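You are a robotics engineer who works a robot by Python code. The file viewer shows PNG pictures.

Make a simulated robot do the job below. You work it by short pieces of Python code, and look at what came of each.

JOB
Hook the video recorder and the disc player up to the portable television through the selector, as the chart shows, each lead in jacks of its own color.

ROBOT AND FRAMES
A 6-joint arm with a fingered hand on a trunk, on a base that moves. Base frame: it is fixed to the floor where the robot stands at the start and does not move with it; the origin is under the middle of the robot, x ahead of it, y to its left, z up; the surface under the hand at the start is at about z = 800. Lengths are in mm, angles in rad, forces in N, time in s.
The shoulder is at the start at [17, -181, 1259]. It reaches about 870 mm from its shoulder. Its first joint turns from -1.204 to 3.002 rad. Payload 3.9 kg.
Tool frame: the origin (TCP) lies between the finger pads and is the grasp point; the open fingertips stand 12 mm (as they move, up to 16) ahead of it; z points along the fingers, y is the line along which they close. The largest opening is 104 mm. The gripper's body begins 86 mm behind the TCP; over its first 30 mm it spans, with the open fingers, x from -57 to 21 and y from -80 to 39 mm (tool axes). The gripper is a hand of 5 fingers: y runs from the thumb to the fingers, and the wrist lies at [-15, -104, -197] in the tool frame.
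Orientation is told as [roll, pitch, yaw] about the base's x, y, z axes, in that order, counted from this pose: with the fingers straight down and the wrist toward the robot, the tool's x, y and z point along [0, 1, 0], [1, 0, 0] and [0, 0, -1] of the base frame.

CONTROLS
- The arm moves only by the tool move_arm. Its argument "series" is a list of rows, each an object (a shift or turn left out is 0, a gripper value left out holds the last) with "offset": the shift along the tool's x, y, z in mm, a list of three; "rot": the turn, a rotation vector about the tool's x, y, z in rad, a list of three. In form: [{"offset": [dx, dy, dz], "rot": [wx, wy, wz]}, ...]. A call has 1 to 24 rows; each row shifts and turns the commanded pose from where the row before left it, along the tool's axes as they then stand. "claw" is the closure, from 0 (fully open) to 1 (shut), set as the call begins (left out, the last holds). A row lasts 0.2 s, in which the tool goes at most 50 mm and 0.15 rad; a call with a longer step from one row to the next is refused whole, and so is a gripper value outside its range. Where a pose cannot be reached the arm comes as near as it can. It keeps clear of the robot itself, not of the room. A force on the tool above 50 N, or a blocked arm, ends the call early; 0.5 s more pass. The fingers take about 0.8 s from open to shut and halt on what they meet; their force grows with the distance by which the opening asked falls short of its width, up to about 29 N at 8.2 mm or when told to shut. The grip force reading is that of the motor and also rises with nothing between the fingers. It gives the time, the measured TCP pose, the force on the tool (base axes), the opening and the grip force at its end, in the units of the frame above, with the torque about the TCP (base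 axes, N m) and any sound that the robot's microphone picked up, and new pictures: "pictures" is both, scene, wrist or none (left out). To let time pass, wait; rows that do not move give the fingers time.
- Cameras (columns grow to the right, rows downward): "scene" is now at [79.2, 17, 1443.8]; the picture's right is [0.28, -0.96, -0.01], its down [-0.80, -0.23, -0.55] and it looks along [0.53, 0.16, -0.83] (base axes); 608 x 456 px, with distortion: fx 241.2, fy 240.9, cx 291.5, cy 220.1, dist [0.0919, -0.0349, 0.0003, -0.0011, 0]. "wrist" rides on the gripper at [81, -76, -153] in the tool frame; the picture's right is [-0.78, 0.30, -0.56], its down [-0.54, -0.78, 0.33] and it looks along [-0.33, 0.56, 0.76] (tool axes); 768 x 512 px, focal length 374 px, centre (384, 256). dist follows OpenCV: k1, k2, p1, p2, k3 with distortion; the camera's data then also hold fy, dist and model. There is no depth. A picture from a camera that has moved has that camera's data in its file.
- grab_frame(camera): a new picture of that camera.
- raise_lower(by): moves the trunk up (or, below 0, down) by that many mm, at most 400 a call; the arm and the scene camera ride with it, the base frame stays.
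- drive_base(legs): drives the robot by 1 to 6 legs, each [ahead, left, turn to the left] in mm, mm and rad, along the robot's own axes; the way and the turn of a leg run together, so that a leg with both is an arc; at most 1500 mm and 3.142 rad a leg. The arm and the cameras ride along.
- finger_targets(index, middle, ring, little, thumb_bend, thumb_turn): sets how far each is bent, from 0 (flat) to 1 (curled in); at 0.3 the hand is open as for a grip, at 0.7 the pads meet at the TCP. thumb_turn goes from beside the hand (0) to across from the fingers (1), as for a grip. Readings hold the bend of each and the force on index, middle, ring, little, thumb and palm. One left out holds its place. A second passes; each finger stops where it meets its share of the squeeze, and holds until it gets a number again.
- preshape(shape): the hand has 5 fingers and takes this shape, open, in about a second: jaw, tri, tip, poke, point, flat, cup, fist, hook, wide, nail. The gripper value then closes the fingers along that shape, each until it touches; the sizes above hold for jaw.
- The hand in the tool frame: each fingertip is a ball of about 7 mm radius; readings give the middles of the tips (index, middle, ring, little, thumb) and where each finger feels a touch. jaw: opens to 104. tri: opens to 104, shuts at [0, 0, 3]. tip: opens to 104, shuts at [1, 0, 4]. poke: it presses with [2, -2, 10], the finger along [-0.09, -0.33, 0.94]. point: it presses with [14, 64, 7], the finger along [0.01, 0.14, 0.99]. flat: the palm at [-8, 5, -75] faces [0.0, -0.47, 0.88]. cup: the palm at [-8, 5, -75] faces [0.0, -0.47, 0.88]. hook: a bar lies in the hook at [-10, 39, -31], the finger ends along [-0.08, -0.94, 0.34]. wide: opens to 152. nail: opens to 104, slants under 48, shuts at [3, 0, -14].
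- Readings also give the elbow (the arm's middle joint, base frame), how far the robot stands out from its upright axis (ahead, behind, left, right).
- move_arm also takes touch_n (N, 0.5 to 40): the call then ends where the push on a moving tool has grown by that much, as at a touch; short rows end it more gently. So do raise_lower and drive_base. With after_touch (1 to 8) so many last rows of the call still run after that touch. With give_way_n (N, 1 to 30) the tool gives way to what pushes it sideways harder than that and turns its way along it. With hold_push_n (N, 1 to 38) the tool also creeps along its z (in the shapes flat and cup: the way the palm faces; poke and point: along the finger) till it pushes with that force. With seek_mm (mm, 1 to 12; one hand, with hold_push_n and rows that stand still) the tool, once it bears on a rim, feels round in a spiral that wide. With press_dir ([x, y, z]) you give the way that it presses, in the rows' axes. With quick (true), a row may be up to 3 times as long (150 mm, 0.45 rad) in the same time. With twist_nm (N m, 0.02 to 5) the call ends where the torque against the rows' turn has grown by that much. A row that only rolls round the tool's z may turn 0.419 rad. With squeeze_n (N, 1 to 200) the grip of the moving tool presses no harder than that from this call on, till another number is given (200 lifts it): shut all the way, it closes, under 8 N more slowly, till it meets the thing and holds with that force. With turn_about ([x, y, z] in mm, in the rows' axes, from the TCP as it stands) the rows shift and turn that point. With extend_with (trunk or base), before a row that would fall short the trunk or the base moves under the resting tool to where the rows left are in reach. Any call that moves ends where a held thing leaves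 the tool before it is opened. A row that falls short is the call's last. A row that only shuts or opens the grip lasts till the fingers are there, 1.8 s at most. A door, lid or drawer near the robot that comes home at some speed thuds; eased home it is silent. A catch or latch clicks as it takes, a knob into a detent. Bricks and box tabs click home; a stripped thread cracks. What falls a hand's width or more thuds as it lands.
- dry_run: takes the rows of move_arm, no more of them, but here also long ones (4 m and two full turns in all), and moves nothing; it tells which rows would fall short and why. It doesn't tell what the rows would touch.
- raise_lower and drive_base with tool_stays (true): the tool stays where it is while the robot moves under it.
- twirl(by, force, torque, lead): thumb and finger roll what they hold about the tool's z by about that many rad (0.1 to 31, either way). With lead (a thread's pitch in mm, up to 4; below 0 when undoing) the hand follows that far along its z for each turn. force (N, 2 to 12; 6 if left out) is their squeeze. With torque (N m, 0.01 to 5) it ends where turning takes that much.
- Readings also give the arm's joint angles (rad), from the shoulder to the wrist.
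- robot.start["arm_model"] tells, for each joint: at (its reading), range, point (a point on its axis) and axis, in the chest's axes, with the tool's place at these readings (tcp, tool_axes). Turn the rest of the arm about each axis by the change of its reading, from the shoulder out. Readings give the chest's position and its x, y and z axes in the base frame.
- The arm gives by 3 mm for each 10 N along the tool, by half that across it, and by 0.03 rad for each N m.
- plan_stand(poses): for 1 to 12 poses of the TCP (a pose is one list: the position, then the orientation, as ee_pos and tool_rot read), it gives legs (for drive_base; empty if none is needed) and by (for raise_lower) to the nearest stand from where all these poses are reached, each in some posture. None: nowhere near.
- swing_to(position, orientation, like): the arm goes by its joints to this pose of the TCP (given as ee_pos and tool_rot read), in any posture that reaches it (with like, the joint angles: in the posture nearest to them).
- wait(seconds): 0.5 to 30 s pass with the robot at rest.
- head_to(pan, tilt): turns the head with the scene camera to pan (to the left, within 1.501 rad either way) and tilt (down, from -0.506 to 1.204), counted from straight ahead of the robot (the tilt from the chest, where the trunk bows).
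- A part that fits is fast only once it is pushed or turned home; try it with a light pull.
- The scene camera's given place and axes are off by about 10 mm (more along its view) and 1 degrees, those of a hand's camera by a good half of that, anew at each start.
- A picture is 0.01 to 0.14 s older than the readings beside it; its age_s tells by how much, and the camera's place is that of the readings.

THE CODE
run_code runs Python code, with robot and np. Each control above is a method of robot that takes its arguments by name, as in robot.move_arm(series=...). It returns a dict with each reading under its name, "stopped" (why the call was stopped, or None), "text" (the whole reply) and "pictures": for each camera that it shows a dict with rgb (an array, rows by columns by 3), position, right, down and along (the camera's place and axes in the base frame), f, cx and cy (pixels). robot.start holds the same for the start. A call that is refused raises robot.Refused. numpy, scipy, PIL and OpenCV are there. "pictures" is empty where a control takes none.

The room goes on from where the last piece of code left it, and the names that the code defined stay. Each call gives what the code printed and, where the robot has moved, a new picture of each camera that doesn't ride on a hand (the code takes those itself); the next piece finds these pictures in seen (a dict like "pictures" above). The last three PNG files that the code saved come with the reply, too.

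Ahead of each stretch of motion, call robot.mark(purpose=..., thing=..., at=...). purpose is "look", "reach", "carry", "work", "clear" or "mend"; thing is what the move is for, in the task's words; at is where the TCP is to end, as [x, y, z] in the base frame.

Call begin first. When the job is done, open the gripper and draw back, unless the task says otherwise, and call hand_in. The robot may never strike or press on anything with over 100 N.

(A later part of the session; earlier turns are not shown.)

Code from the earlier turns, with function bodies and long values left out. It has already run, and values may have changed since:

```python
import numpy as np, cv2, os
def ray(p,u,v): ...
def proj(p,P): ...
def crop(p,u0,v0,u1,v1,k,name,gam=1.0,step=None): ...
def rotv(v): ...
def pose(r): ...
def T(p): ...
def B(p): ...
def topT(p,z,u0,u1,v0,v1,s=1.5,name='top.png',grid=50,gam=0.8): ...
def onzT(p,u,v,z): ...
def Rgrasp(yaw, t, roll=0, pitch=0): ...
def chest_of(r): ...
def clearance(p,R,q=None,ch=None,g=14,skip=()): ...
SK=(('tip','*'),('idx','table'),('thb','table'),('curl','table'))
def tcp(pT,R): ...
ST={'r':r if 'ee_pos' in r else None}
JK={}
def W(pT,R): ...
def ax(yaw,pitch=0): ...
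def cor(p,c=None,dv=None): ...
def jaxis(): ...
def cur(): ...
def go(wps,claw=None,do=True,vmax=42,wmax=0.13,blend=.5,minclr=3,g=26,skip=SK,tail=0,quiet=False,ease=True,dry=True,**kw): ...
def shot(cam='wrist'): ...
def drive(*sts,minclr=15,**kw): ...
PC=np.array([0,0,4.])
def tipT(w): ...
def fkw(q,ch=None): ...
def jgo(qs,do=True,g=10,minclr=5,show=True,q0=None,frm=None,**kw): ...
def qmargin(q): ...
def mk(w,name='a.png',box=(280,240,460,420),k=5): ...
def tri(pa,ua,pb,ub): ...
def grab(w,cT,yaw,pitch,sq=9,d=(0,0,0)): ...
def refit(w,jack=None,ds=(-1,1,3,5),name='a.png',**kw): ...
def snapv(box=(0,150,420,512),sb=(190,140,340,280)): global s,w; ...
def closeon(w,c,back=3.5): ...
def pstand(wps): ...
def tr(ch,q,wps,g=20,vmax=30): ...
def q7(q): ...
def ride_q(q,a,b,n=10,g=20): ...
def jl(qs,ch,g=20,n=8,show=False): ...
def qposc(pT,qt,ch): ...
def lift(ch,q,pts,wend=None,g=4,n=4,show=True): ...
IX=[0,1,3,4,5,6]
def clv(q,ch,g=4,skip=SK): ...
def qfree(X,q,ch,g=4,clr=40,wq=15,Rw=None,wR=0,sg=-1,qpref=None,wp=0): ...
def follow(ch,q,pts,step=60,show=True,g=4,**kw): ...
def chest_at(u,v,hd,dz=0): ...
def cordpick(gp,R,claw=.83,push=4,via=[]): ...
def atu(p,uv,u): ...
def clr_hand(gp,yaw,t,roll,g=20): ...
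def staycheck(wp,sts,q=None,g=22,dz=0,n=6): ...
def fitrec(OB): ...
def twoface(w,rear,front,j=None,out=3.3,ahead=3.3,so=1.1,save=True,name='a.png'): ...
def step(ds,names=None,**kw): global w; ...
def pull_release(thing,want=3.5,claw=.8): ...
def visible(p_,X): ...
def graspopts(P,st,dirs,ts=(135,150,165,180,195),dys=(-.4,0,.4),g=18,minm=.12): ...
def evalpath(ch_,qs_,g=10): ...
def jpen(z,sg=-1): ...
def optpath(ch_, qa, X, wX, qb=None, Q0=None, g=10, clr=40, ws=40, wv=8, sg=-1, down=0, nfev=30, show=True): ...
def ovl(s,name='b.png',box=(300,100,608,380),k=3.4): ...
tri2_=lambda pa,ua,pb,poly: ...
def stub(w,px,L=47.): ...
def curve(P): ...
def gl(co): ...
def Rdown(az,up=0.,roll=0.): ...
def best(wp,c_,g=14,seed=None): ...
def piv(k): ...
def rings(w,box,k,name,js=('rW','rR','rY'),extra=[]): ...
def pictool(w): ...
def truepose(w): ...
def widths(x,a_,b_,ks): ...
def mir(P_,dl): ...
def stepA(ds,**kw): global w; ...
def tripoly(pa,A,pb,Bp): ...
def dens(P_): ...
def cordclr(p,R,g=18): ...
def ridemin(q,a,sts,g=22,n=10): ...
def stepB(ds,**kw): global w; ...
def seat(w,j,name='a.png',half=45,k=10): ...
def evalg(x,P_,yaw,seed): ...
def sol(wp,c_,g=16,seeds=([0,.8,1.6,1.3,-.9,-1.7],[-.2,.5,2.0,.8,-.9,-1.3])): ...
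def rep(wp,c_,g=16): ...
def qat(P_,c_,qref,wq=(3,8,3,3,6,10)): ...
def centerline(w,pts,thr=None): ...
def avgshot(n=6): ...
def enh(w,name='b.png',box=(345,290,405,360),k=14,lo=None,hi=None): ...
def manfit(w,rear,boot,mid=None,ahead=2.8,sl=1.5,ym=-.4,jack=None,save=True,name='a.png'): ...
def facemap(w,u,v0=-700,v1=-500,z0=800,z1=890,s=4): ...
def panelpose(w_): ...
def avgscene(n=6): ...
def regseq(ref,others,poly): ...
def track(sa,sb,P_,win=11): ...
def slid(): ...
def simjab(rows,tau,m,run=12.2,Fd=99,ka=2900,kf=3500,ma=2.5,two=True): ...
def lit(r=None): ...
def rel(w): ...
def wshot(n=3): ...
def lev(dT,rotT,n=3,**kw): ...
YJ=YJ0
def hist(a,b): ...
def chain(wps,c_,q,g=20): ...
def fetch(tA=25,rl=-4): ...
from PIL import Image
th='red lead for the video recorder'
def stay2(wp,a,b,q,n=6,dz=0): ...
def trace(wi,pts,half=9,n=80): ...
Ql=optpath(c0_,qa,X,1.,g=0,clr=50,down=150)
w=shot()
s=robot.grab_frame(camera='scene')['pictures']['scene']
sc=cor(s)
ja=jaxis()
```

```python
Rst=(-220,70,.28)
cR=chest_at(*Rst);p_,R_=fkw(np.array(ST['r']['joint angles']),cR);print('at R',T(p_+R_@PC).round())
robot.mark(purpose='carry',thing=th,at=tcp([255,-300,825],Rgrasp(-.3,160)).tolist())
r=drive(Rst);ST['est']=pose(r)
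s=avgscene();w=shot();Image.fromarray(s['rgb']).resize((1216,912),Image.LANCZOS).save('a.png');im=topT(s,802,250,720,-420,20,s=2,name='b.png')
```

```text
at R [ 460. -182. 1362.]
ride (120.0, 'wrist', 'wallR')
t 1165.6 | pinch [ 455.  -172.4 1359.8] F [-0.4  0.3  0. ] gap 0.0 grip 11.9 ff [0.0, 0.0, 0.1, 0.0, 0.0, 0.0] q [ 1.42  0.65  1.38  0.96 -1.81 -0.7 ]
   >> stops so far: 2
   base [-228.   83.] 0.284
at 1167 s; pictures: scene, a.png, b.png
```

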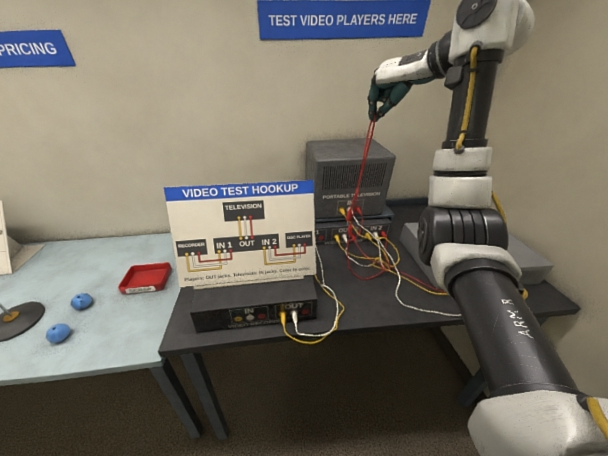

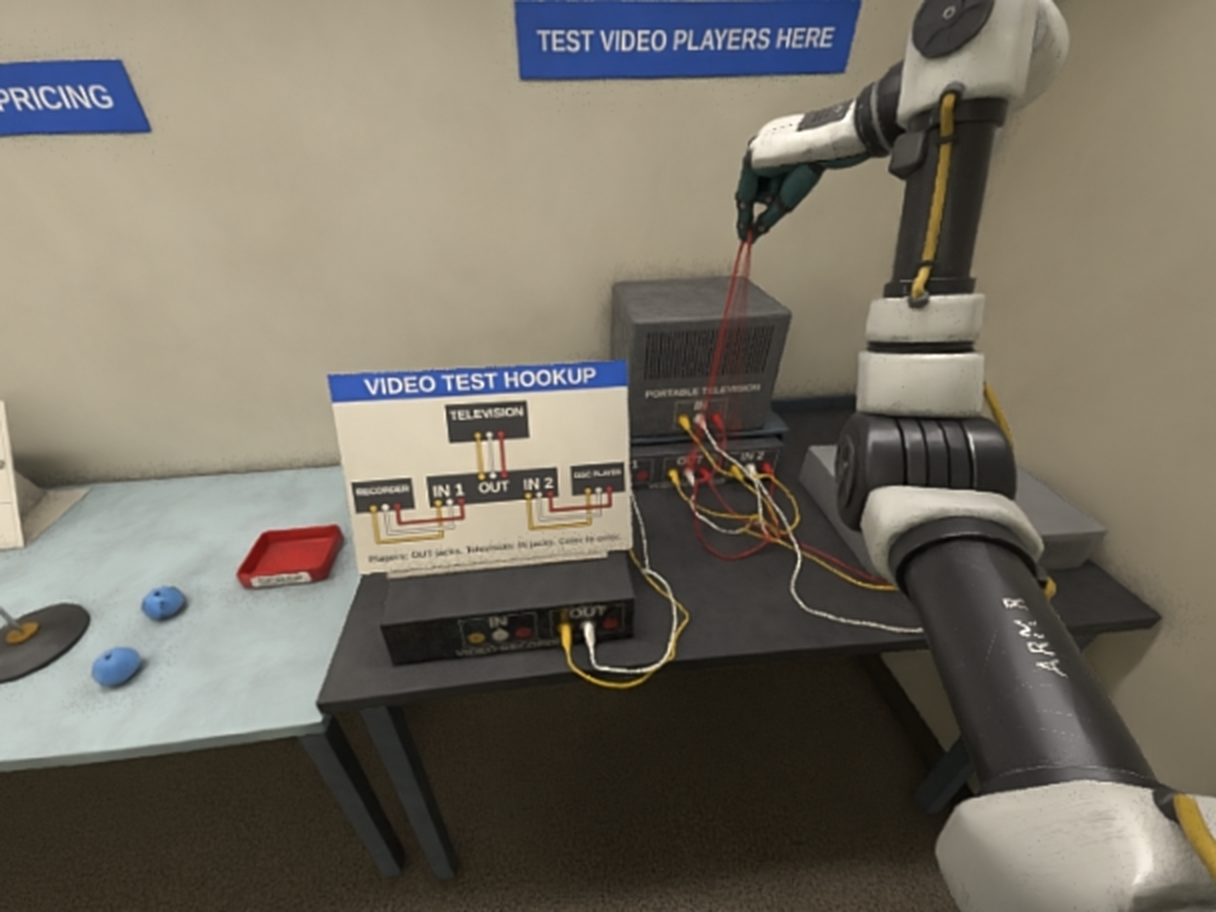

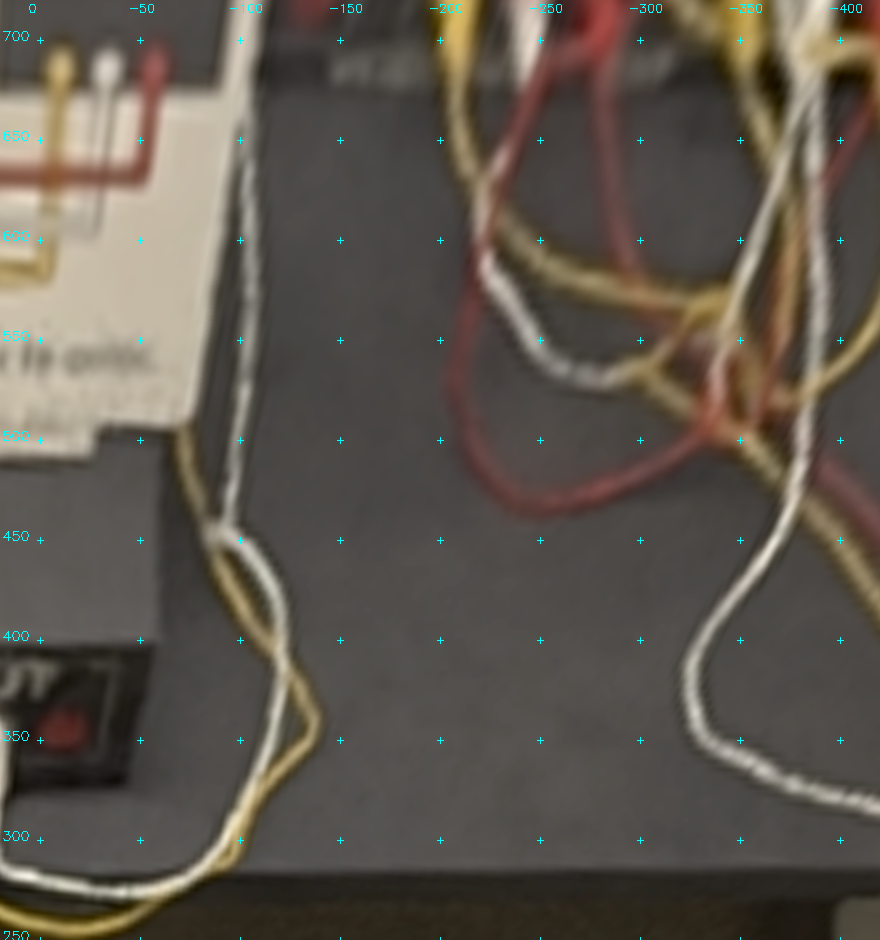

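```python
ch=chest_of(ST['r']);qn=np.array(ST['r']['joint angles'])
X=[(500,-162,1310),(545,-152,1250),(565,-148,1195),(530,-150,1168),(470,-160,1135),(415,-180,1088),(345,-198,1040),(295,-232,970),(268,-275,900),(256,-298,835)]
Ql=optpath(ch,qn,X,1.,g=0,clr=40,down=100,ws=25,nfev=60)
for q_ in Ql:
    p_,R_=fkw(q_,ch);print(T(R_[:,0]).round(2),round(qmargin(q_),2),cordclr(p_,R_,0))
```

```text
[ 500. -162. 1310.] [ 1.32  0.66  1.26  1.03 -1.58 -0.74] z [ 0.5  0.2 -0.8] (174.0, 'idx', 'chart')
    [ 545. -152. 1250.] [ 1.22  0.65  1.14  1.1  -1.34 -0.77] z [ 0.5  0.3 -0.8] (122.0, 'idx', 'chart')
    [ 564. -148. 1195.] [ 1.12  0.66  1.08  1.21 -1.18 -0.78] z [ 0.5  0.3 -0.8] (94.0, 'idx', 'chart')
    [ 530. -150. 1168.] [ 1.01  0.74  1.14  1.4  -1.23 -0.76] z [ 0.4  0.4 -0.8] (85.0, 'idx', 'chart')
    [ 471. -160. 1135.] [ 0.88  0.85  1.23  1.59 -1.37 -0.73] z [ 0.3  0.5 -0.8] (99.0, 'curl', 'chart')
    [ 414. -180. 1088.] [ 0.74  0.94  1.27  1.73 -1.47 -0.71] z [ 0.1  0.5 -0.9] (124.0, 'curl', 'chart')
    [ 345. -198. 1040.] [ 0.58  1.03  1.32  1.86 -1.59 -0.68] z [-0.2  0.4 -0.9] (154.0, 'curl', 'chart')
    [ 295. -232.  970.] [ 0.4   1.07  1.29  1.89 -1.62 -0.68] z [-0.3  0.4 -0.9] (187.0, 'curl', 'chart')
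    [ 268. -275.  900.] [ 0.25  1.08  1.19  1.85 -1.54 -0.7 ] z [-0.4  0.3 -0.9] (130.0, 'palm', 'table')
    [ 256. -298.  835.] [ 0.16  1.04  1.11  1.8  -1.4  -0.73] z [-0.4  0.4 -0.9] (65.0, 'palm', 'table')
[-0.71  0.62 -0.32] 0.43 (382, 'tip', 'tvY')
[-0.69  0.69 -0.22] 0.67 (311, 'tip', 'tvY')
[-0.67  0.74 -0.12] 0.83 (254, 'tip', 'tvY')
[-0.74  0.68 -0.03] 0.78 (247, 'tip', 'tvY')
[-0.82  0.57  0.07] 0.64 (248, 'tip', 'red1')
[-0.85  0.49  0.18] 0.54 (235, 'tip', 'red1')
[-0.85  0.4   0.33] 0.41 (234, 'curl', 'red1')
[-0.76  0.44  0.47] 0.39 (204, 'curl', 'tvW')
[-0.64  0.57  0.52] 0.46 (166, 'palm', 'tvW')
[-0.53  0.68  0.51] 0.6 (151, 'palm', 'tvW')
at 1167 s; pictures: none, as the robot has not moved
```

```python
low=[W([415,-180,1088],Rgrasp(-.55,165,20)),W([345,-198,1040],Rgrasp(-.45,165,15)),W([295,-232,970],Rgrasp(-.35,165,10)),W([268,-275,900],Rgrasp(-.3,163,5)),W([256,-298,835],Rgrasp(-.25,160,3))]
q_=Ql[4];Qlow=[]
for wp in low: q_=chain([wp],ch,q_,g=0);Qlow.append(q_)
p_,R_=fkw(Ql[4],ch);yy=T(R_[:,1]);yw_=np.arctan2(-yy[0],yy[1]);print(yw_,np.degrees(np.arctan2(T(R_[:,2])@ax(yw_),T(R_[:,2])[2])),np.degrees(np.arcsin(yy[2])))
ps=jgo(Ql[:3],do=False,g=0,vmax=24,show=False)
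```

```text
[ 415. -180. 1088.] 0.0 [ 0.39  1.13  1.75  1.52 -1.03 -0.63] 0.77 (120.0, 'curl', 'chart') (240.0, 'idx', 'rec')
     [ 345. -198. 1040.] 20.1 [-0.28  1.91  1.76  2.67 -0.43 -1.33] 0.2 (159.0, 'curl', 'chart') (210.0, 'idx', 'rec')
     [ 295. -232.  970.] 42.1 [-0.44  1.88  1.73  2.67 -0.42 -1.51] 0.2 (190.0, 'curl', 'rec') (194.0, 'curl', 'chart')
     [ 268. -275.  900.] 27.4 [-0.48  1.65  1.64  2.46 -0.55 -1.64] 0.4 (202.0, 'curl', 'rec') (211.0, 'curl', 'disc')
     [ 256. -298.  835.] 7.4 [-0.7   1.68  1.54  2.86 -0.49 -2.18] 0.0 (191.0, 'curl', 'disc') (212.0, 'flange', 'p_dY')
-0.6465180115870349 -174.45378774144677 32.32833723238393
rows 11 [(94.0, 'idx', 'chart', 10), (140.0, 'curl', 'tv', 10), (262.0, 'thb', 'p_tvY', 10), (317.0, 'elbow', 'rec', 6)]
every row is in reach
at 1170 s; pictures: scene
```

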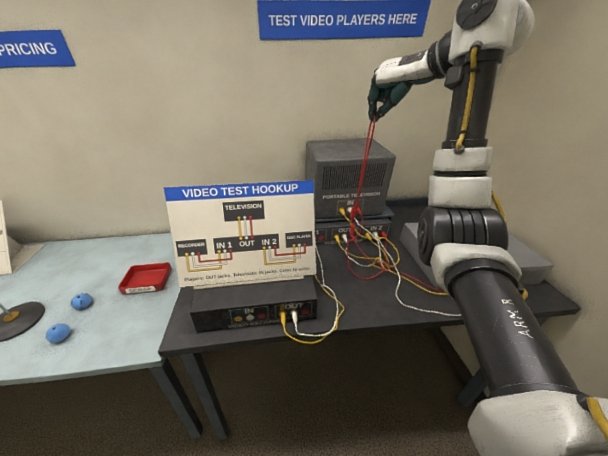

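```python
r=jgo(Ql[:3],g=0,vmax=22,show=False)
ims=[];fr=[]
for i in range(4):
    s=robot.grab_frame(camera='scene')['pictures']['scene'];fr.append(s);ims.append(crop(s,310,150,380,280,5,None,.7,step=10))
Image.fromarray(np.hstack(ims)).save('a.png');w=shot();Image.fromarray(w['rgb']).save('b.png')
print(proj(cor(s),B([[585,-160,802],[585,-160,825]])))
```

```text
rows 11 [(94.0, 'idx', 'chart', 10), (140.0, 'curl', 'tv', 10), (262.0, 'thb', 'p_tvY', 10), (317.0, 'elbow', 'rec', 6)]
t 1175.6 | pinch [ 563.2 -147.8 1194.9] F [ 1.2  0.6 -0.8] gap 0.0 grip 12.4 ff [0.0, 0.0, 0.0, 0.0, 0.0, 0.1] q [ 1.1   0.66  1.12  1.21 -1.17 -0.76]
   >> stops so far: 2
[[332.918 258.156]
 [333.382 253.873]]
at 1177 s; pictures: scene, a.png, b.png
```

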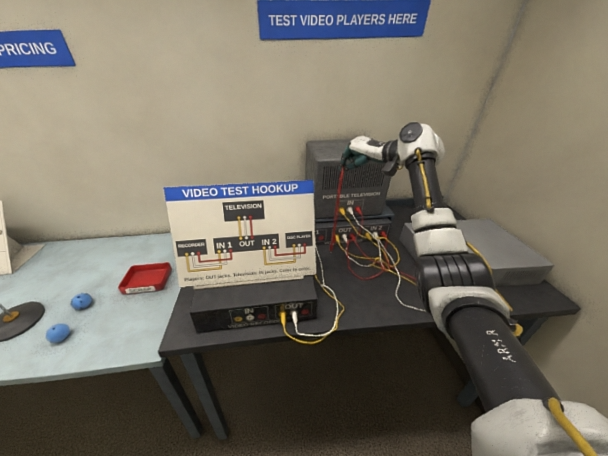

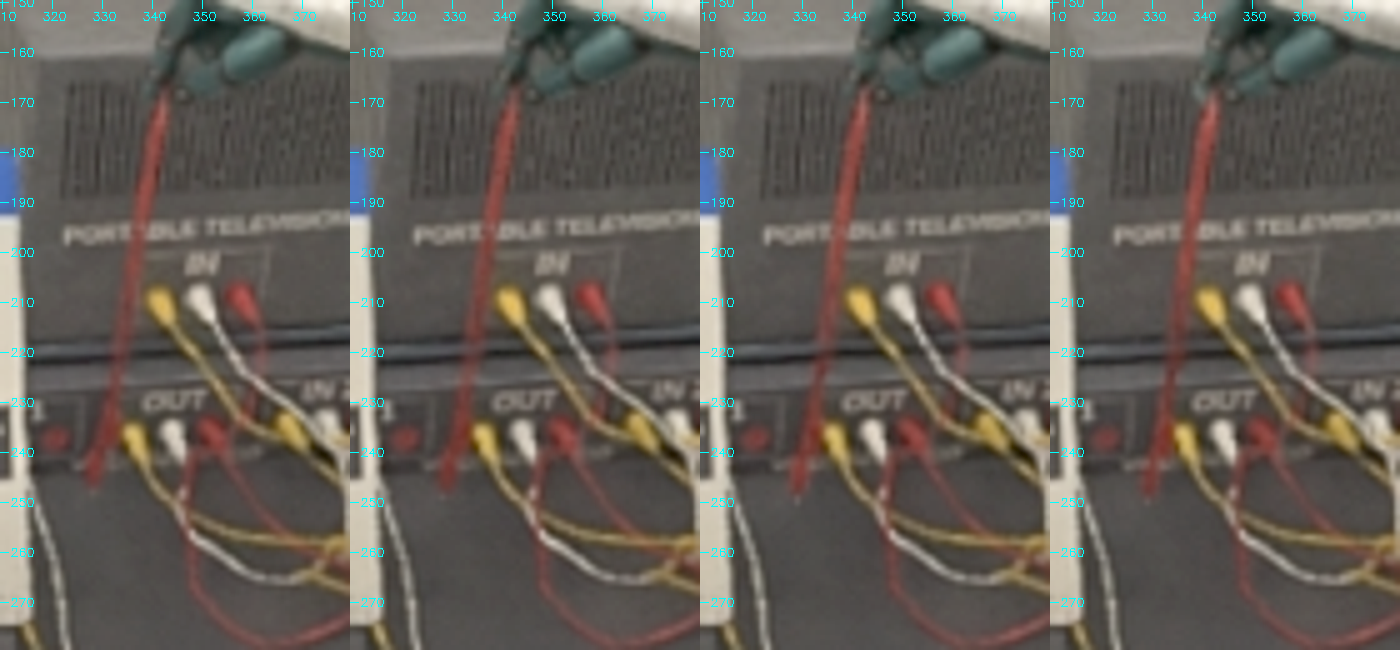

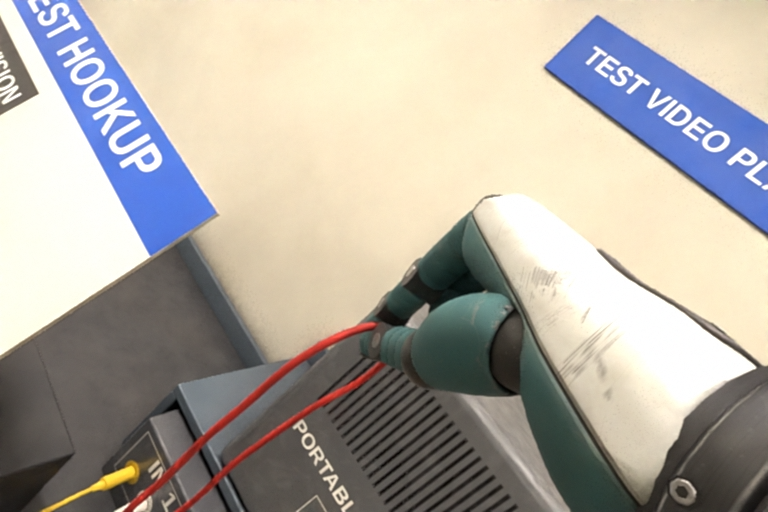

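```python
s=avgscene();crop(s,315,215,350,260,20,'a.png',.7,step=5);sc=cor(s)
for P_ in [(585,-158,850),(585,-158,830),(548,-135,900),(548,-135,880),(563,-148,1195)]: print(P_,proj(sc,B(P_)).round(1))
w=shot();wc=cor(w)
for px in [(150,490),(180,508),(250,400),(260,440)]:
    o,d=ray(wc,*px);o=T(o);d=T(d);print(px,[(o+d*(z-o[2])/d[2]).round().tolist() for z in (1100,1050,1000,950)])
```

```text
(585, -158, 850) [[333.4 249.1]]
(585, -158, 830) [[333. 253.]]
(548, -135, 900) [[330.8 245.8]]
(548, -135, 880) [[330.4 249.9]]
(563, -148, 1195) [[341.6 168.1]]
(150, 490) [[499.0, -148.0, 1100.0], [534.0, -135.0, 1050.0], [570.0, -123.0, 1000.0], [605.0, -110.0, 950.0]]
(180, 508) [[507.0, -160.0, 1100.0], [545.0, -151.0, 1050.0], [583.0, -142.0, 1000.0], [621.0, -133.0, 950.0]]
(250, 400) [[571.0, -125.0, 1100.0], [629.0, -105.0, 1050.0], [687.0, -86.0, 1000.0], [745.0, -66.0, 950.0]]
(260, 440) [[563.0, -149.0, 1100.0], [618.0, -137.0, 1050.0], [674.0, -125.0, 1000.0], [729.0, -113.0, 950.0]]
at 1178 s; pictures: a.png
```

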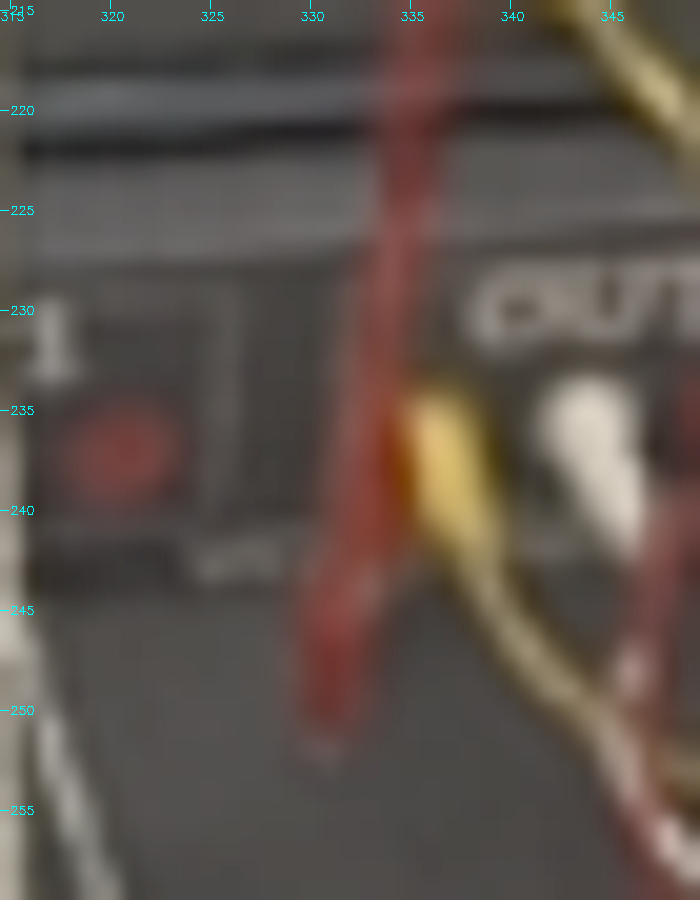

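```python
qn=np.array(ST['r']['joint angles'])
X=[(558,-148,1172),(525,-152,1158),(468,-168,1130),(415,-186,1090),(345,-202,1040),(295,-234,970),(268,-275,900),(256,-298,835)]
Ql=optpath(ch,qn,X,2.,Q0=[Ql[2]]+Ql[3:],g=0,clr=40,down=100,ws=25,nfev=60,show=False)
r=jgo(Ql[:5],g=0,vmax=20,show=False,blend=.3)
s=robot.grab_frame(camera='scene')['pictures']['scene'];w=shot();crop(s,290,190,420,340,7,'a.png',.7,step=10);Image.fromarray(w['rgb']).save('b.png')
```

```text
rows 16 [(86.0, 'idx', 'chart', 2), (135.0, 'curl', 'tv', 1), (217.0, 'idx', 'rec', 15), (244.0, 'thb', 'p_tvY', 1)]
t 1181.6 | pinch [ 345.1 -200.8 1042. ] F [-0.5 -0.5  0.1] gap 0.0 grip 11.6 ff [0.0, 0.0, 0.1, 0.0, 0.0, 0.0] q [ 0.56  1.04  1.35  1.85 -1.58 -0.65]
   >> stops so far: 2
at 1182 s; pictures: scene, a.png, b.png
```

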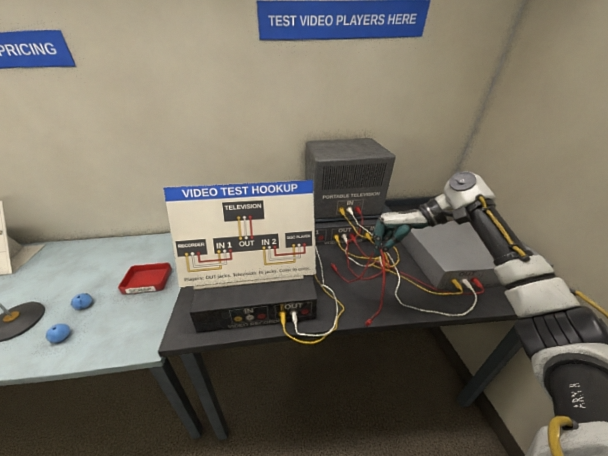

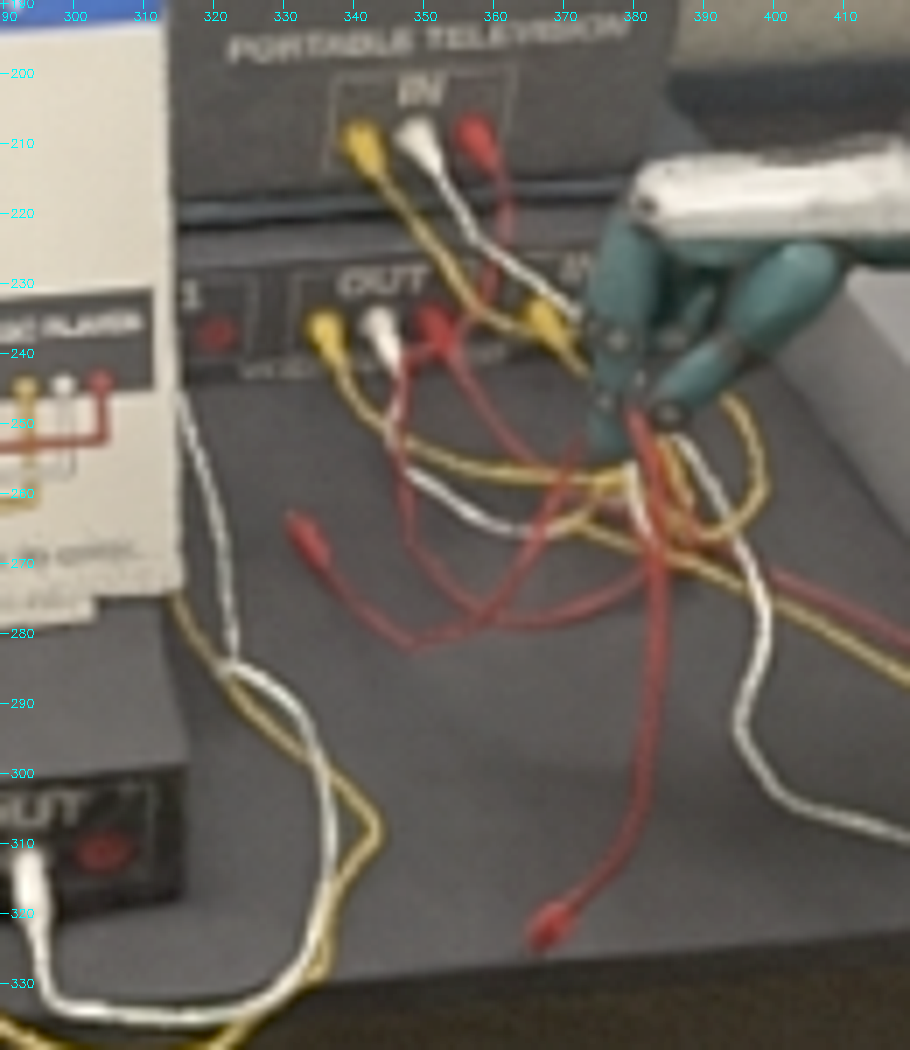

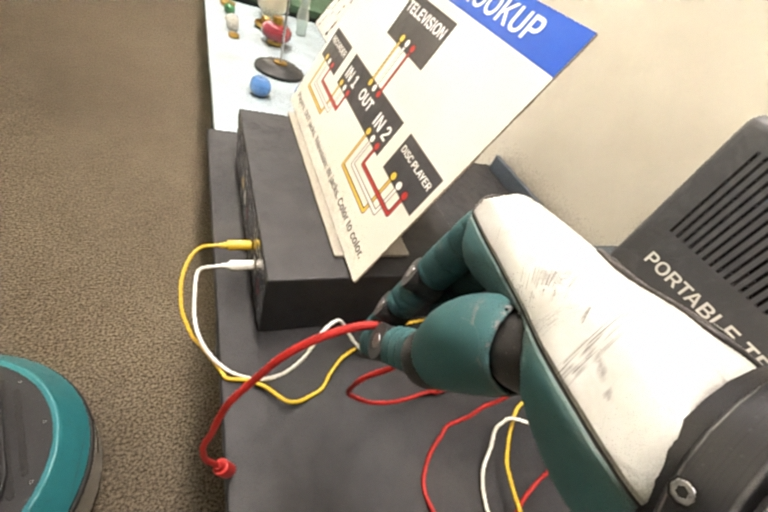

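```python
s=avgscene();w=avgshot();crop(s,340,270,400,340,14,'a.png',.7,step=5);crop(w,170,380,290,500,8,'b.png',.7,step=10)
sc=cor(s);wc=cor(w)
def tri2(a,pa,b,pb):
    o1,d1=ray(a,*pa);o2,d2=ray(b,*pb);k=np.linalg.lstsq(np.c_[d1,-d2],o2-o1,rcond=None)[0];p1,p2=o1+k[0]*d1,o2+k[1]*d2;return T((p1+p2)/2).round(1),round(np.linalg.norm(p1-p2),1)
print(tri2(sc,(368,322),wc,(224,467)),onzT(s,333,267,805.7))
```

```text
(array([ 282.9, -187.4,  828.3]), np.float64(0.9)) [ 532.705 -147.773  805.7  ]
at 1182 s; pictures: a.png, b.png
```

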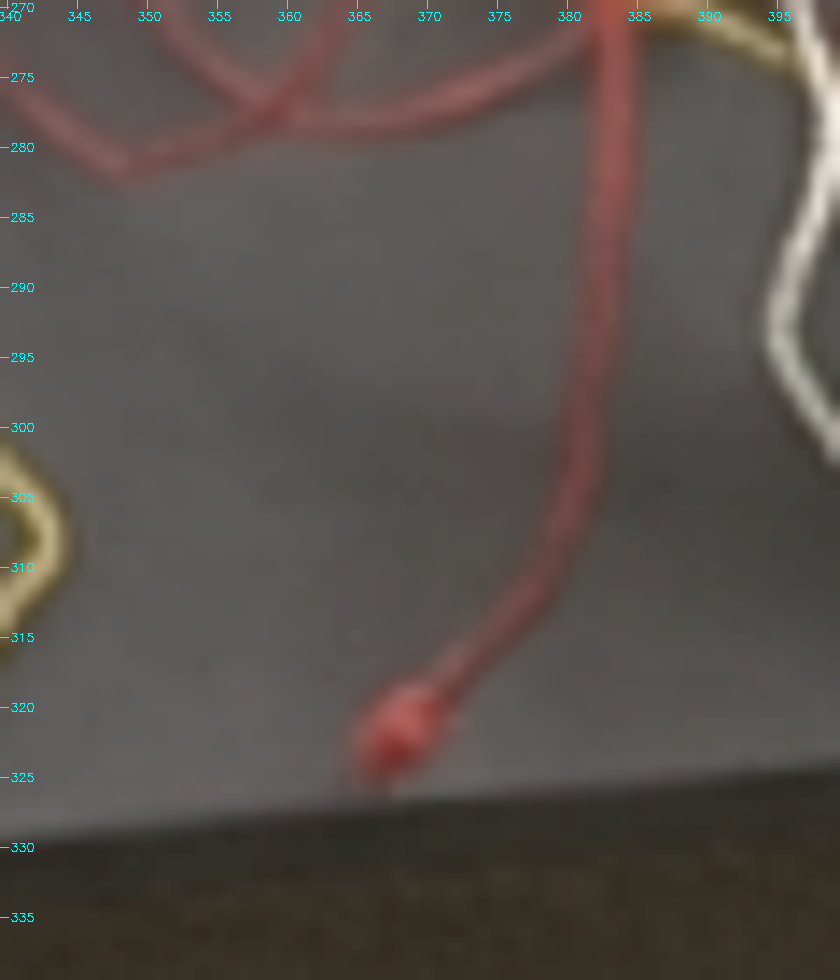

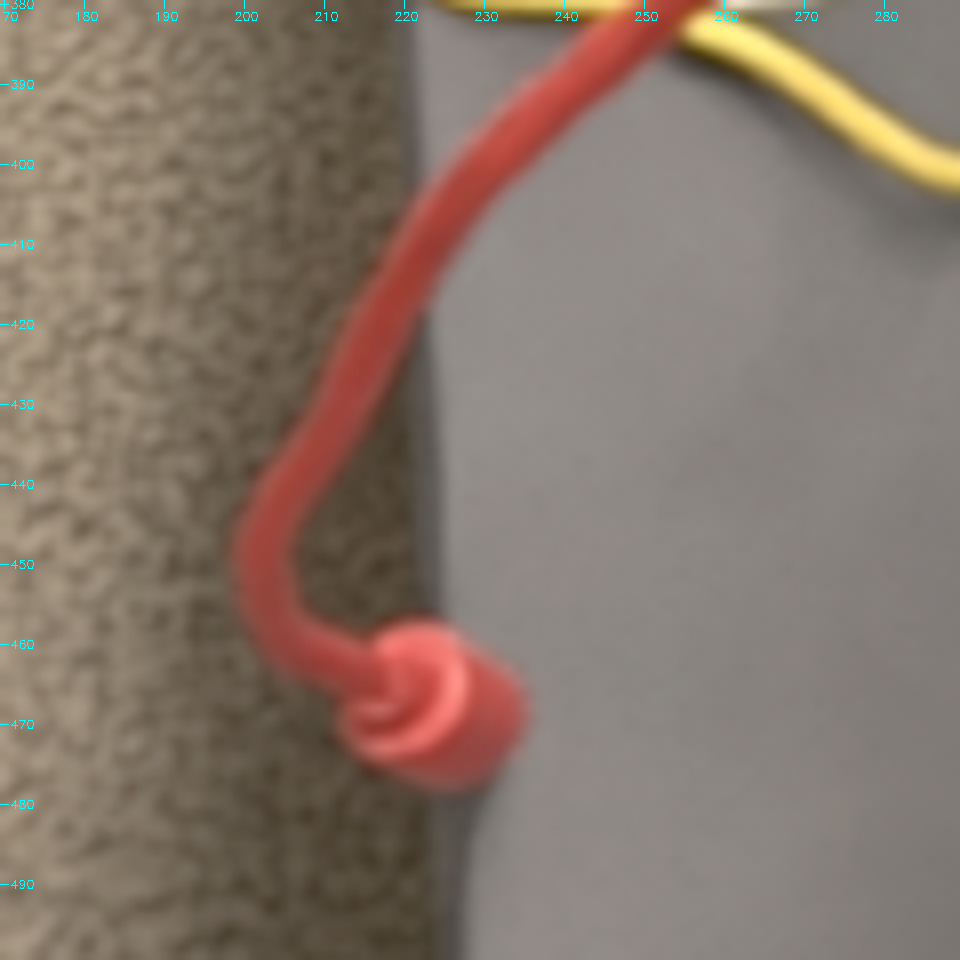

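```python
qn=np.array(ST['r']['joint angles']);ch=chest_of(ST['r'])
X=[(365,-200,1072),(410,-203,1085),(438,-205,1072),(428,-208,1038),(392,-219,1000),(338,-240,950),(290,-265,890),(258,-285,835)]
qr=qn[IX]+[0,-.12,0,-.2,0,.2];Qs=[]
for x in X:
    q_=qat(np.array(x,float),ch,qr,wq=(1,6,1,5,6,12));qr=q_[IX];Qs.append(q_);p_,R_=fkw(q_,ch);print(T(p_+R_@PC).round(),qr.round(2),T(R_[:,0]).round(2),T(R_[:,2]).round(2),clearance(p_,R_,q_,ch,0,SK)[0])
```

```text
[ 365. -200. 1072.] [ 0.67  1.    1.4   1.65 -1.62 -0.45] [-0.77  0.56  0.31] [-0.15  0.32 -0.94] (151.0, 'curl', 'chart')
[ 410. -203. 1085.] [ 0.82  0.93  1.15  1.64 -1.58 -0.45] [-0.68  0.59  0.43] [-0.11  0.51 -0.86] (147.0, 'curl', 'chart')
[ 438. -205. 1072.] [ 0.91  0.87  0.92  1.63 -1.53 -0.45] [-0.57  0.59  0.57] [-0.1   0.64 -0.76] (148.0, 'idx', 'chart')
[ 428. -208. 1038.] [ 0.86  0.86  0.9   1.63 -1.53 -0.45] [-0.53  0.6   0.61] [-0.14  0.64 -0.75] (150.0, 'idx', 'chart')
[ 392. -219. 1000.] [ 0.72  0.9   1.02  1.64 -1.56 -0.45] [-0.53  0.62  0.57] [-0.22  0.55 -0.81] (161.0, 'curl', 'chart')
[ 338. -240.  950.] [ 0.53  0.96  1.14  1.64 -1.6  -0.45] [-0.52  0.65  0.55] [-0.35  0.43 -0.83] (177.0, 'palm', 'table')
[ 290. -265.  890.] [ 0.4   0.96  1.09  1.64 -1.6  -0.45] [-0.41  0.69  0.6 ] [-0.47  0.41 -0.79] (107.0, 'palm', 'table')
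[ 258. -285.  835.] [ 0.35  0.93  0.93  1.63 -1.58 -0.45] [-0.23  0.72  0.66] [-0.51  0.49 -0.71] (41.0, 'palm', 'table')
at 1182 s; pictures: none, as the robot has not moved
```

```python
def Rb(yaw,t,roll):  # family B, t may exceed 180
    a=B(ax(yaw));return rotv(a*np.radians(roll))@rotv(np.cross(a,[0,0,1.])*np.radians(170-t))@Rgrasp(yaw,170)
print(np.abs(Rb(.2,135,5)-Rgrasp(.2,135,5)).max())
p_,R_=cur();yy=T(R_[:,1]);yw_=np.arctan2(-yy[0],yy[1]);print(yw_,np.degrees(np.arctan2(T(R_[:,2])@ax(yw_),T(R_[:,2])[2])),np.degrees(np.arcsin(yy[2])))
ori=[(-.65,195,17),(-.8,190,15),(-.9,188,12),(-.9,188,10),(-.9,188,8),(-.85,188,5),(-.8,186,2),(-.7,184,0)]
wl=[W(x,Rb(*o)) for x,o in zip(X,ori)];q_=chain(wl,ch,qn,g=0)
```

```text
2.220446049250313e-16
-0.5583214099358209 -159.14862920079253 15.109175298564848
     [ 365. -200. 1072.] 0.0 [ 0.54  1.11  1.45  1.84 -1.42 -0.58] 0.58 (156.0, 'curl', 'chart') (241.0, 'idx', 'rec')
     [ 410. -203. 1085.] 0.0 [ 0.65  1.    1.46  1.54 -1.41 -0.43] 0.6 (143.0, 'curl', 'chart') (235.0, 'palm', 'tv')
     [ 438. -205. 1072.] 0.0 [ 0.73  0.88  1.4   1.3  -1.44 -0.38] 0.56 (137.0, 'idx', 'chart') (210.0, 'palm', 'tv')
     [ 428. -208. 1038.] 0.0 [ 0.64  0.9   1.43  1.31 -1.4  -0.39] 0.6 (137.0, 'idx', 'chart') (218.0, 'palm', 'tv')
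     [ 392. -219. 1000.] 0.0 [ 0.4   1.03  1.55  1.43 -1.25 -0.36] 0.75 (151.0, 'curl', 'chart') (201.0, 'idx', 'rec')
     [ 338. -240.  950.] 0.0 [ 0.05  1.26  1.65  1.68 -0.99 -0.44] 0.86 (177.0, 'curl', 'chart') (194.0, 'idx', 'rec')
     [ 290. -265.  890.] 0.0 [-0.32  1.47  1.68  1.95 -0.68 -0.65] 0.83 (185.0, 'curl', 'disc') (198.0, 'idx', 'rec')
     [ 258. -285.  835.] 0.0 [-0.36  1.36  1.63  1.89 -0.73 -0.84] 0.79 (173.0, 'palm', 'disc') (202.0, 'curl', 'p_dY')
at 1182 s; pictures: none, as the robot has not moved
```

```python
wl[4]=W(X[4],Rb(-.9,193,10))
robot.mark(purpose='carry',thing=th,at=wl[4][0].tolist())
r=go(wl[:5],vmax=14,g=0,quiet=True,blend=.4)
s=avgscene();w=avgshot();crop(s,290,220,420,340,8,'a.png',.7,step=10);Image.fromarray(w['rgb']).save('b.png')
```

```text
t 1185.5 | pinch [ 391.7 -219.9  999.2] F [-0.1  1.1 -0.3] gap 0.0 grip 11.9 ff [0.0, 0.0, 0.0, 0.0, 0.1, 0.0] q [ 0.43  1.03  1.48  1.53 -1.27 -0.4 ]
   >> stops so far: 2
at 1186 s; pictures: scene, a.png, b.png
```

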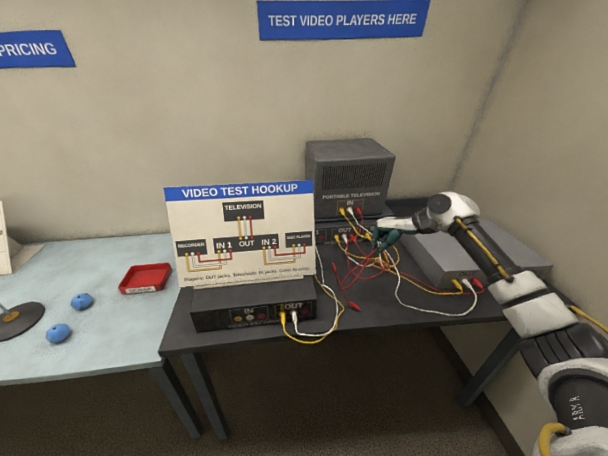

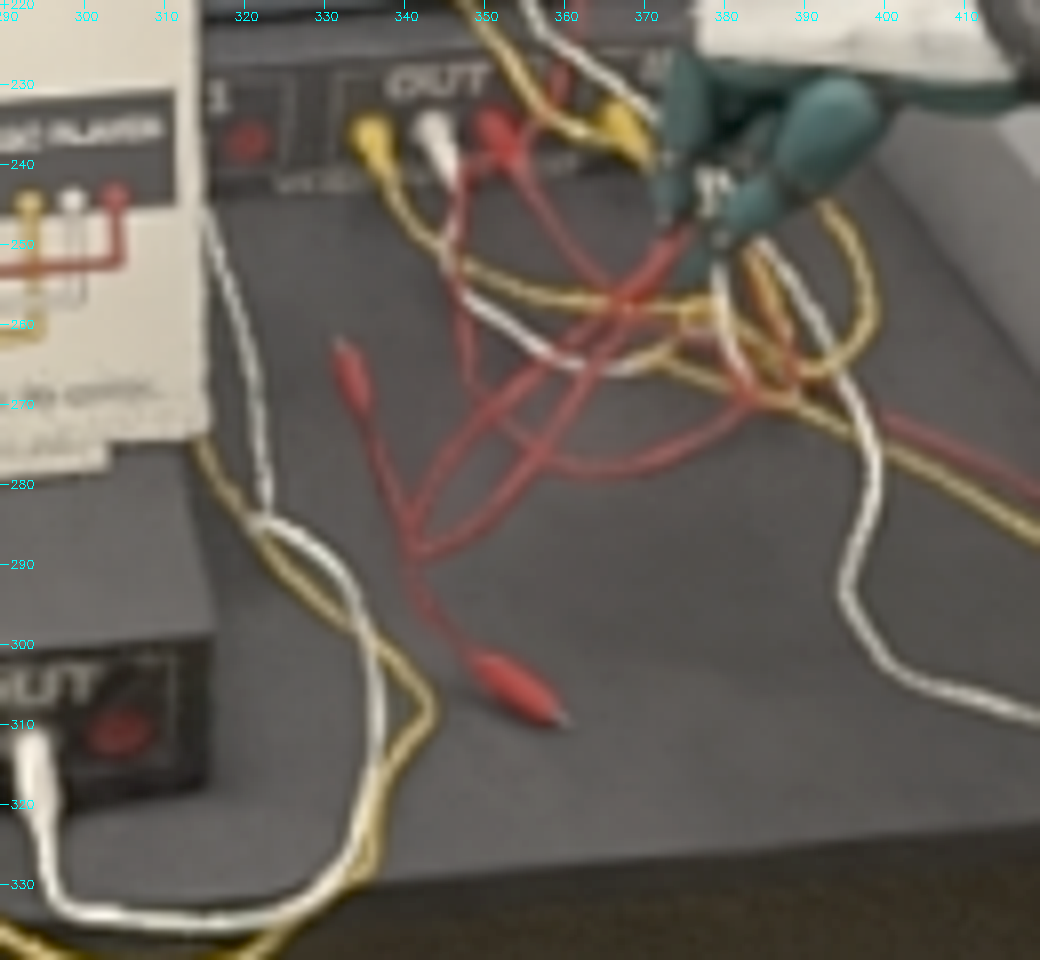

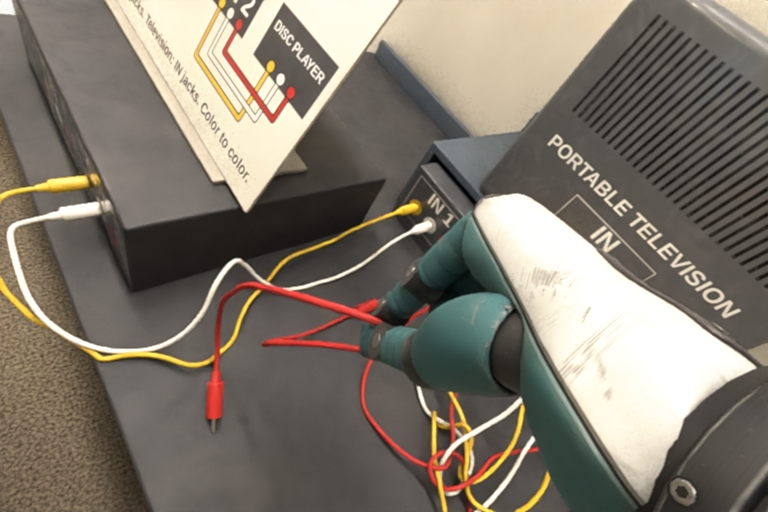

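```python
wl=[W([420,-205,1060],Rb(-.9,186,12)),W([455,-190,1118],Rb(-.9,180,12))]
robot.mark(purpose='mend',thing=th,at=wl[-1][0].tolist())
r=go(wl,vmax=16,g=0,quiet=True,blend=.4,tail=2)
s=avgscene();w=shot();crop(s,290,190,420,330,7,'a.png',.7,step=10);Image.fromarray(w['rgb']).save('b.png')
```

```text
t 1188.2 | pinch [ 455.7 -191.1 1116.8] F [ 0.1  0.6 -0.3] gap 0.0 grip 11.8 ff [0.1, 0.0, 0.1, 0.1, 0.0, 0.0] q [ 0.84  0.8   1.48  1.09 -1.53 -0.34]
   >> stops so far: 2
at 1189 s; pictures: scene, a.png, b.png
```

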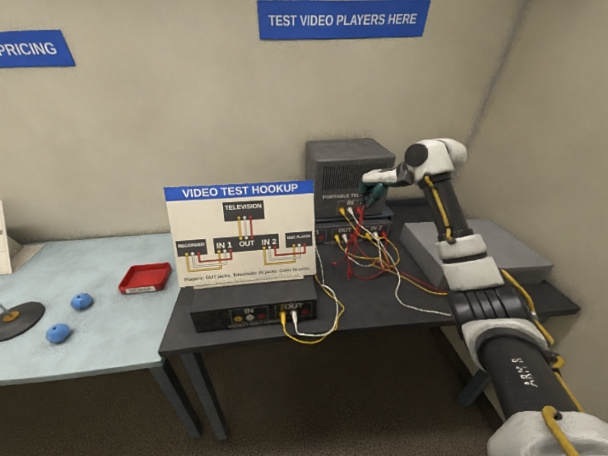

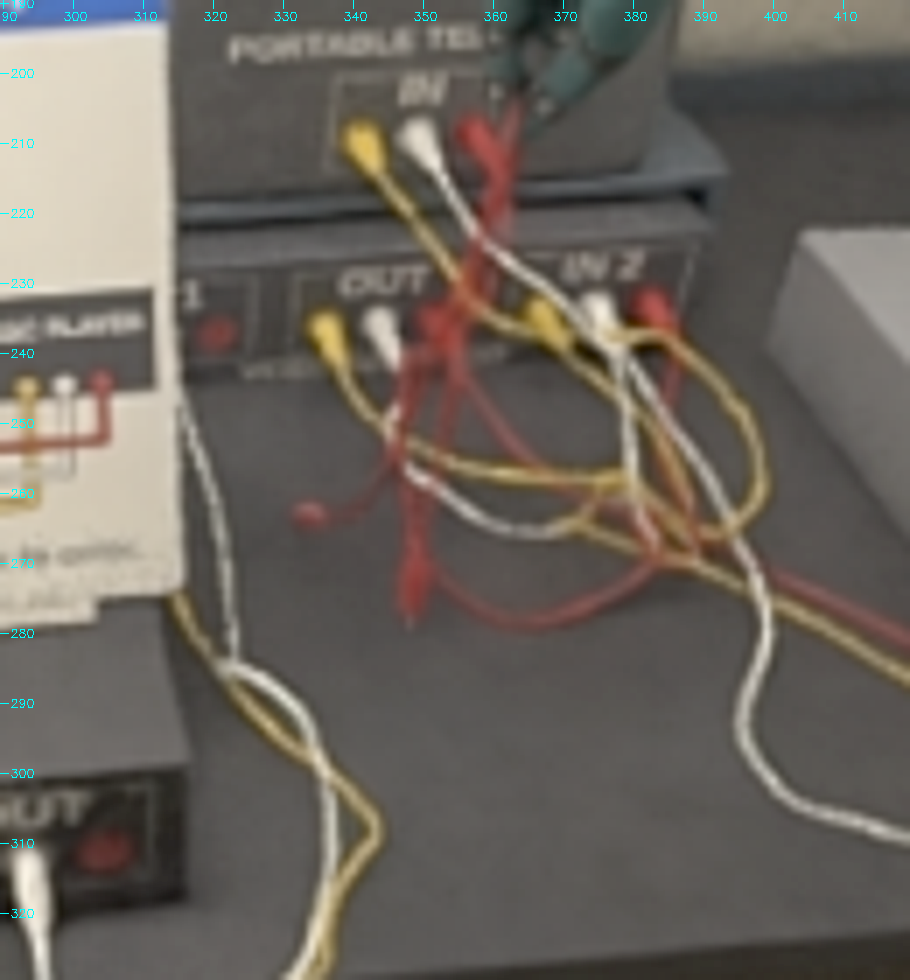

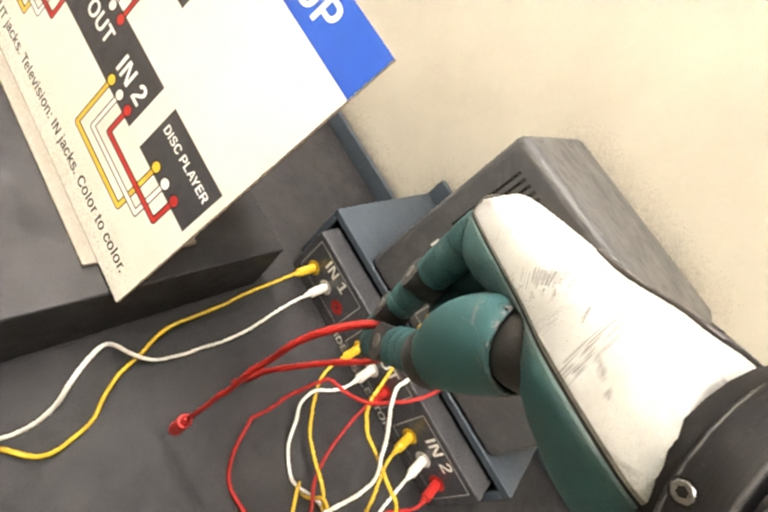

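```python
s=avgscene();w=avgshot();sc=cor(s);wc=cor(w);crop(s,320,245,370,290,18,'a.png',.7,step=5);crop(w,150,340,290,450,7,'b.png',.7,step=10)
print(tri2(sc,(348.5,273),wc,(180,425)),onzT(s,332,262,801))
```

```text
(array([ 428.4, -169.7,  878.1]), np.float64(3.8)) [ 564.833 -151.625  801.   ]
at 1189 s; pictures: a.png, b.png
```

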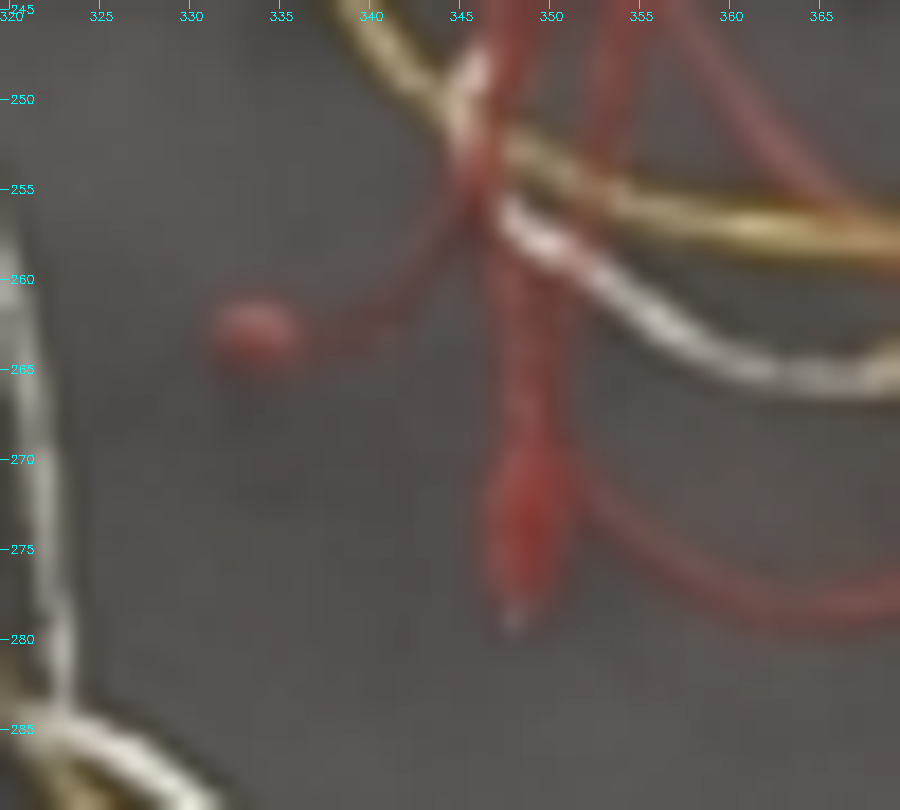

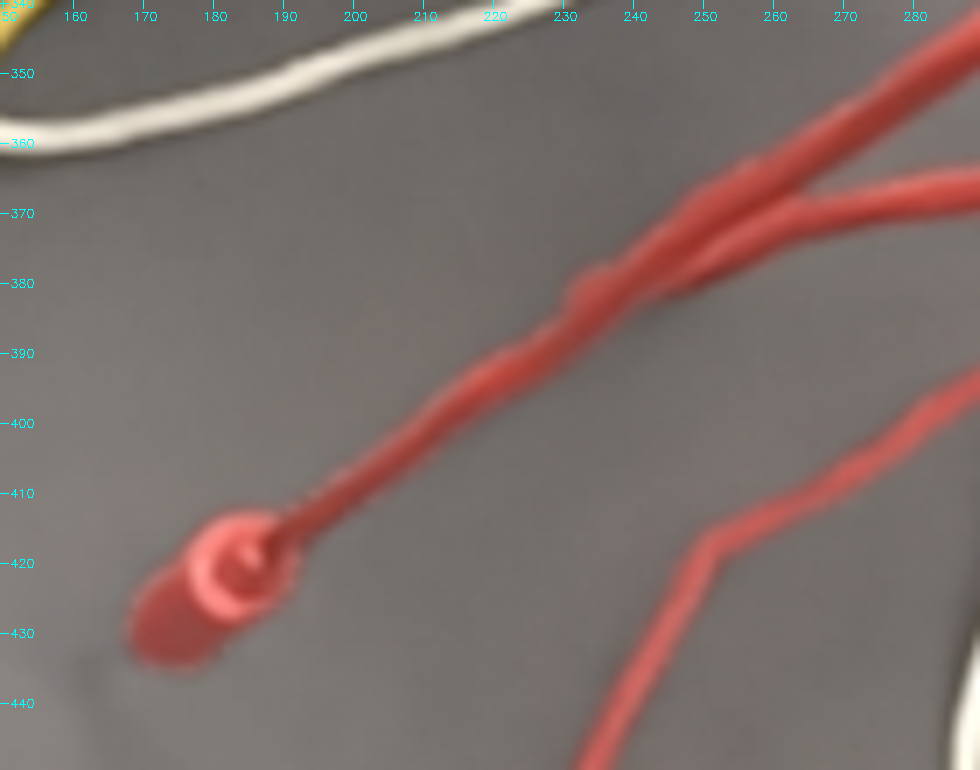

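```python
wl=[W([470,-190,1090],Rb(-.9,180,12)),W([448,-196,1064],Rb(-.9,181,12)),W([412,-206,1038],Rb(-.9,184,12)),W([372,-220,998],Rb(-.9,190,11))]
robot.mark(purpose='carry',thing=th,at=wl[-1][0].tolist())
r=go(wl,vmax=12,g=0,quiet=True,blend=.4)
s=avgscene();w=shot();crop(s,290,220,420,340,8,'a.png',.7,step=10);Image.fromarray(w['rgb']).save('b.png')
```

```text
t 1193.4 | pinch [ 371.8 -220.5  998.2] F [-0.2  0.9 -0.6] gap 0.0 grip 11.3 ff [0.0, 0.0, 0.0, 0.1, 0.0, 0.1] q [ 0.22  1.19  1.64  1.64 -1.04 -0.36]
   >> stops so far: 2
at 1193 s; pictures: scene, a.png, b.png
```

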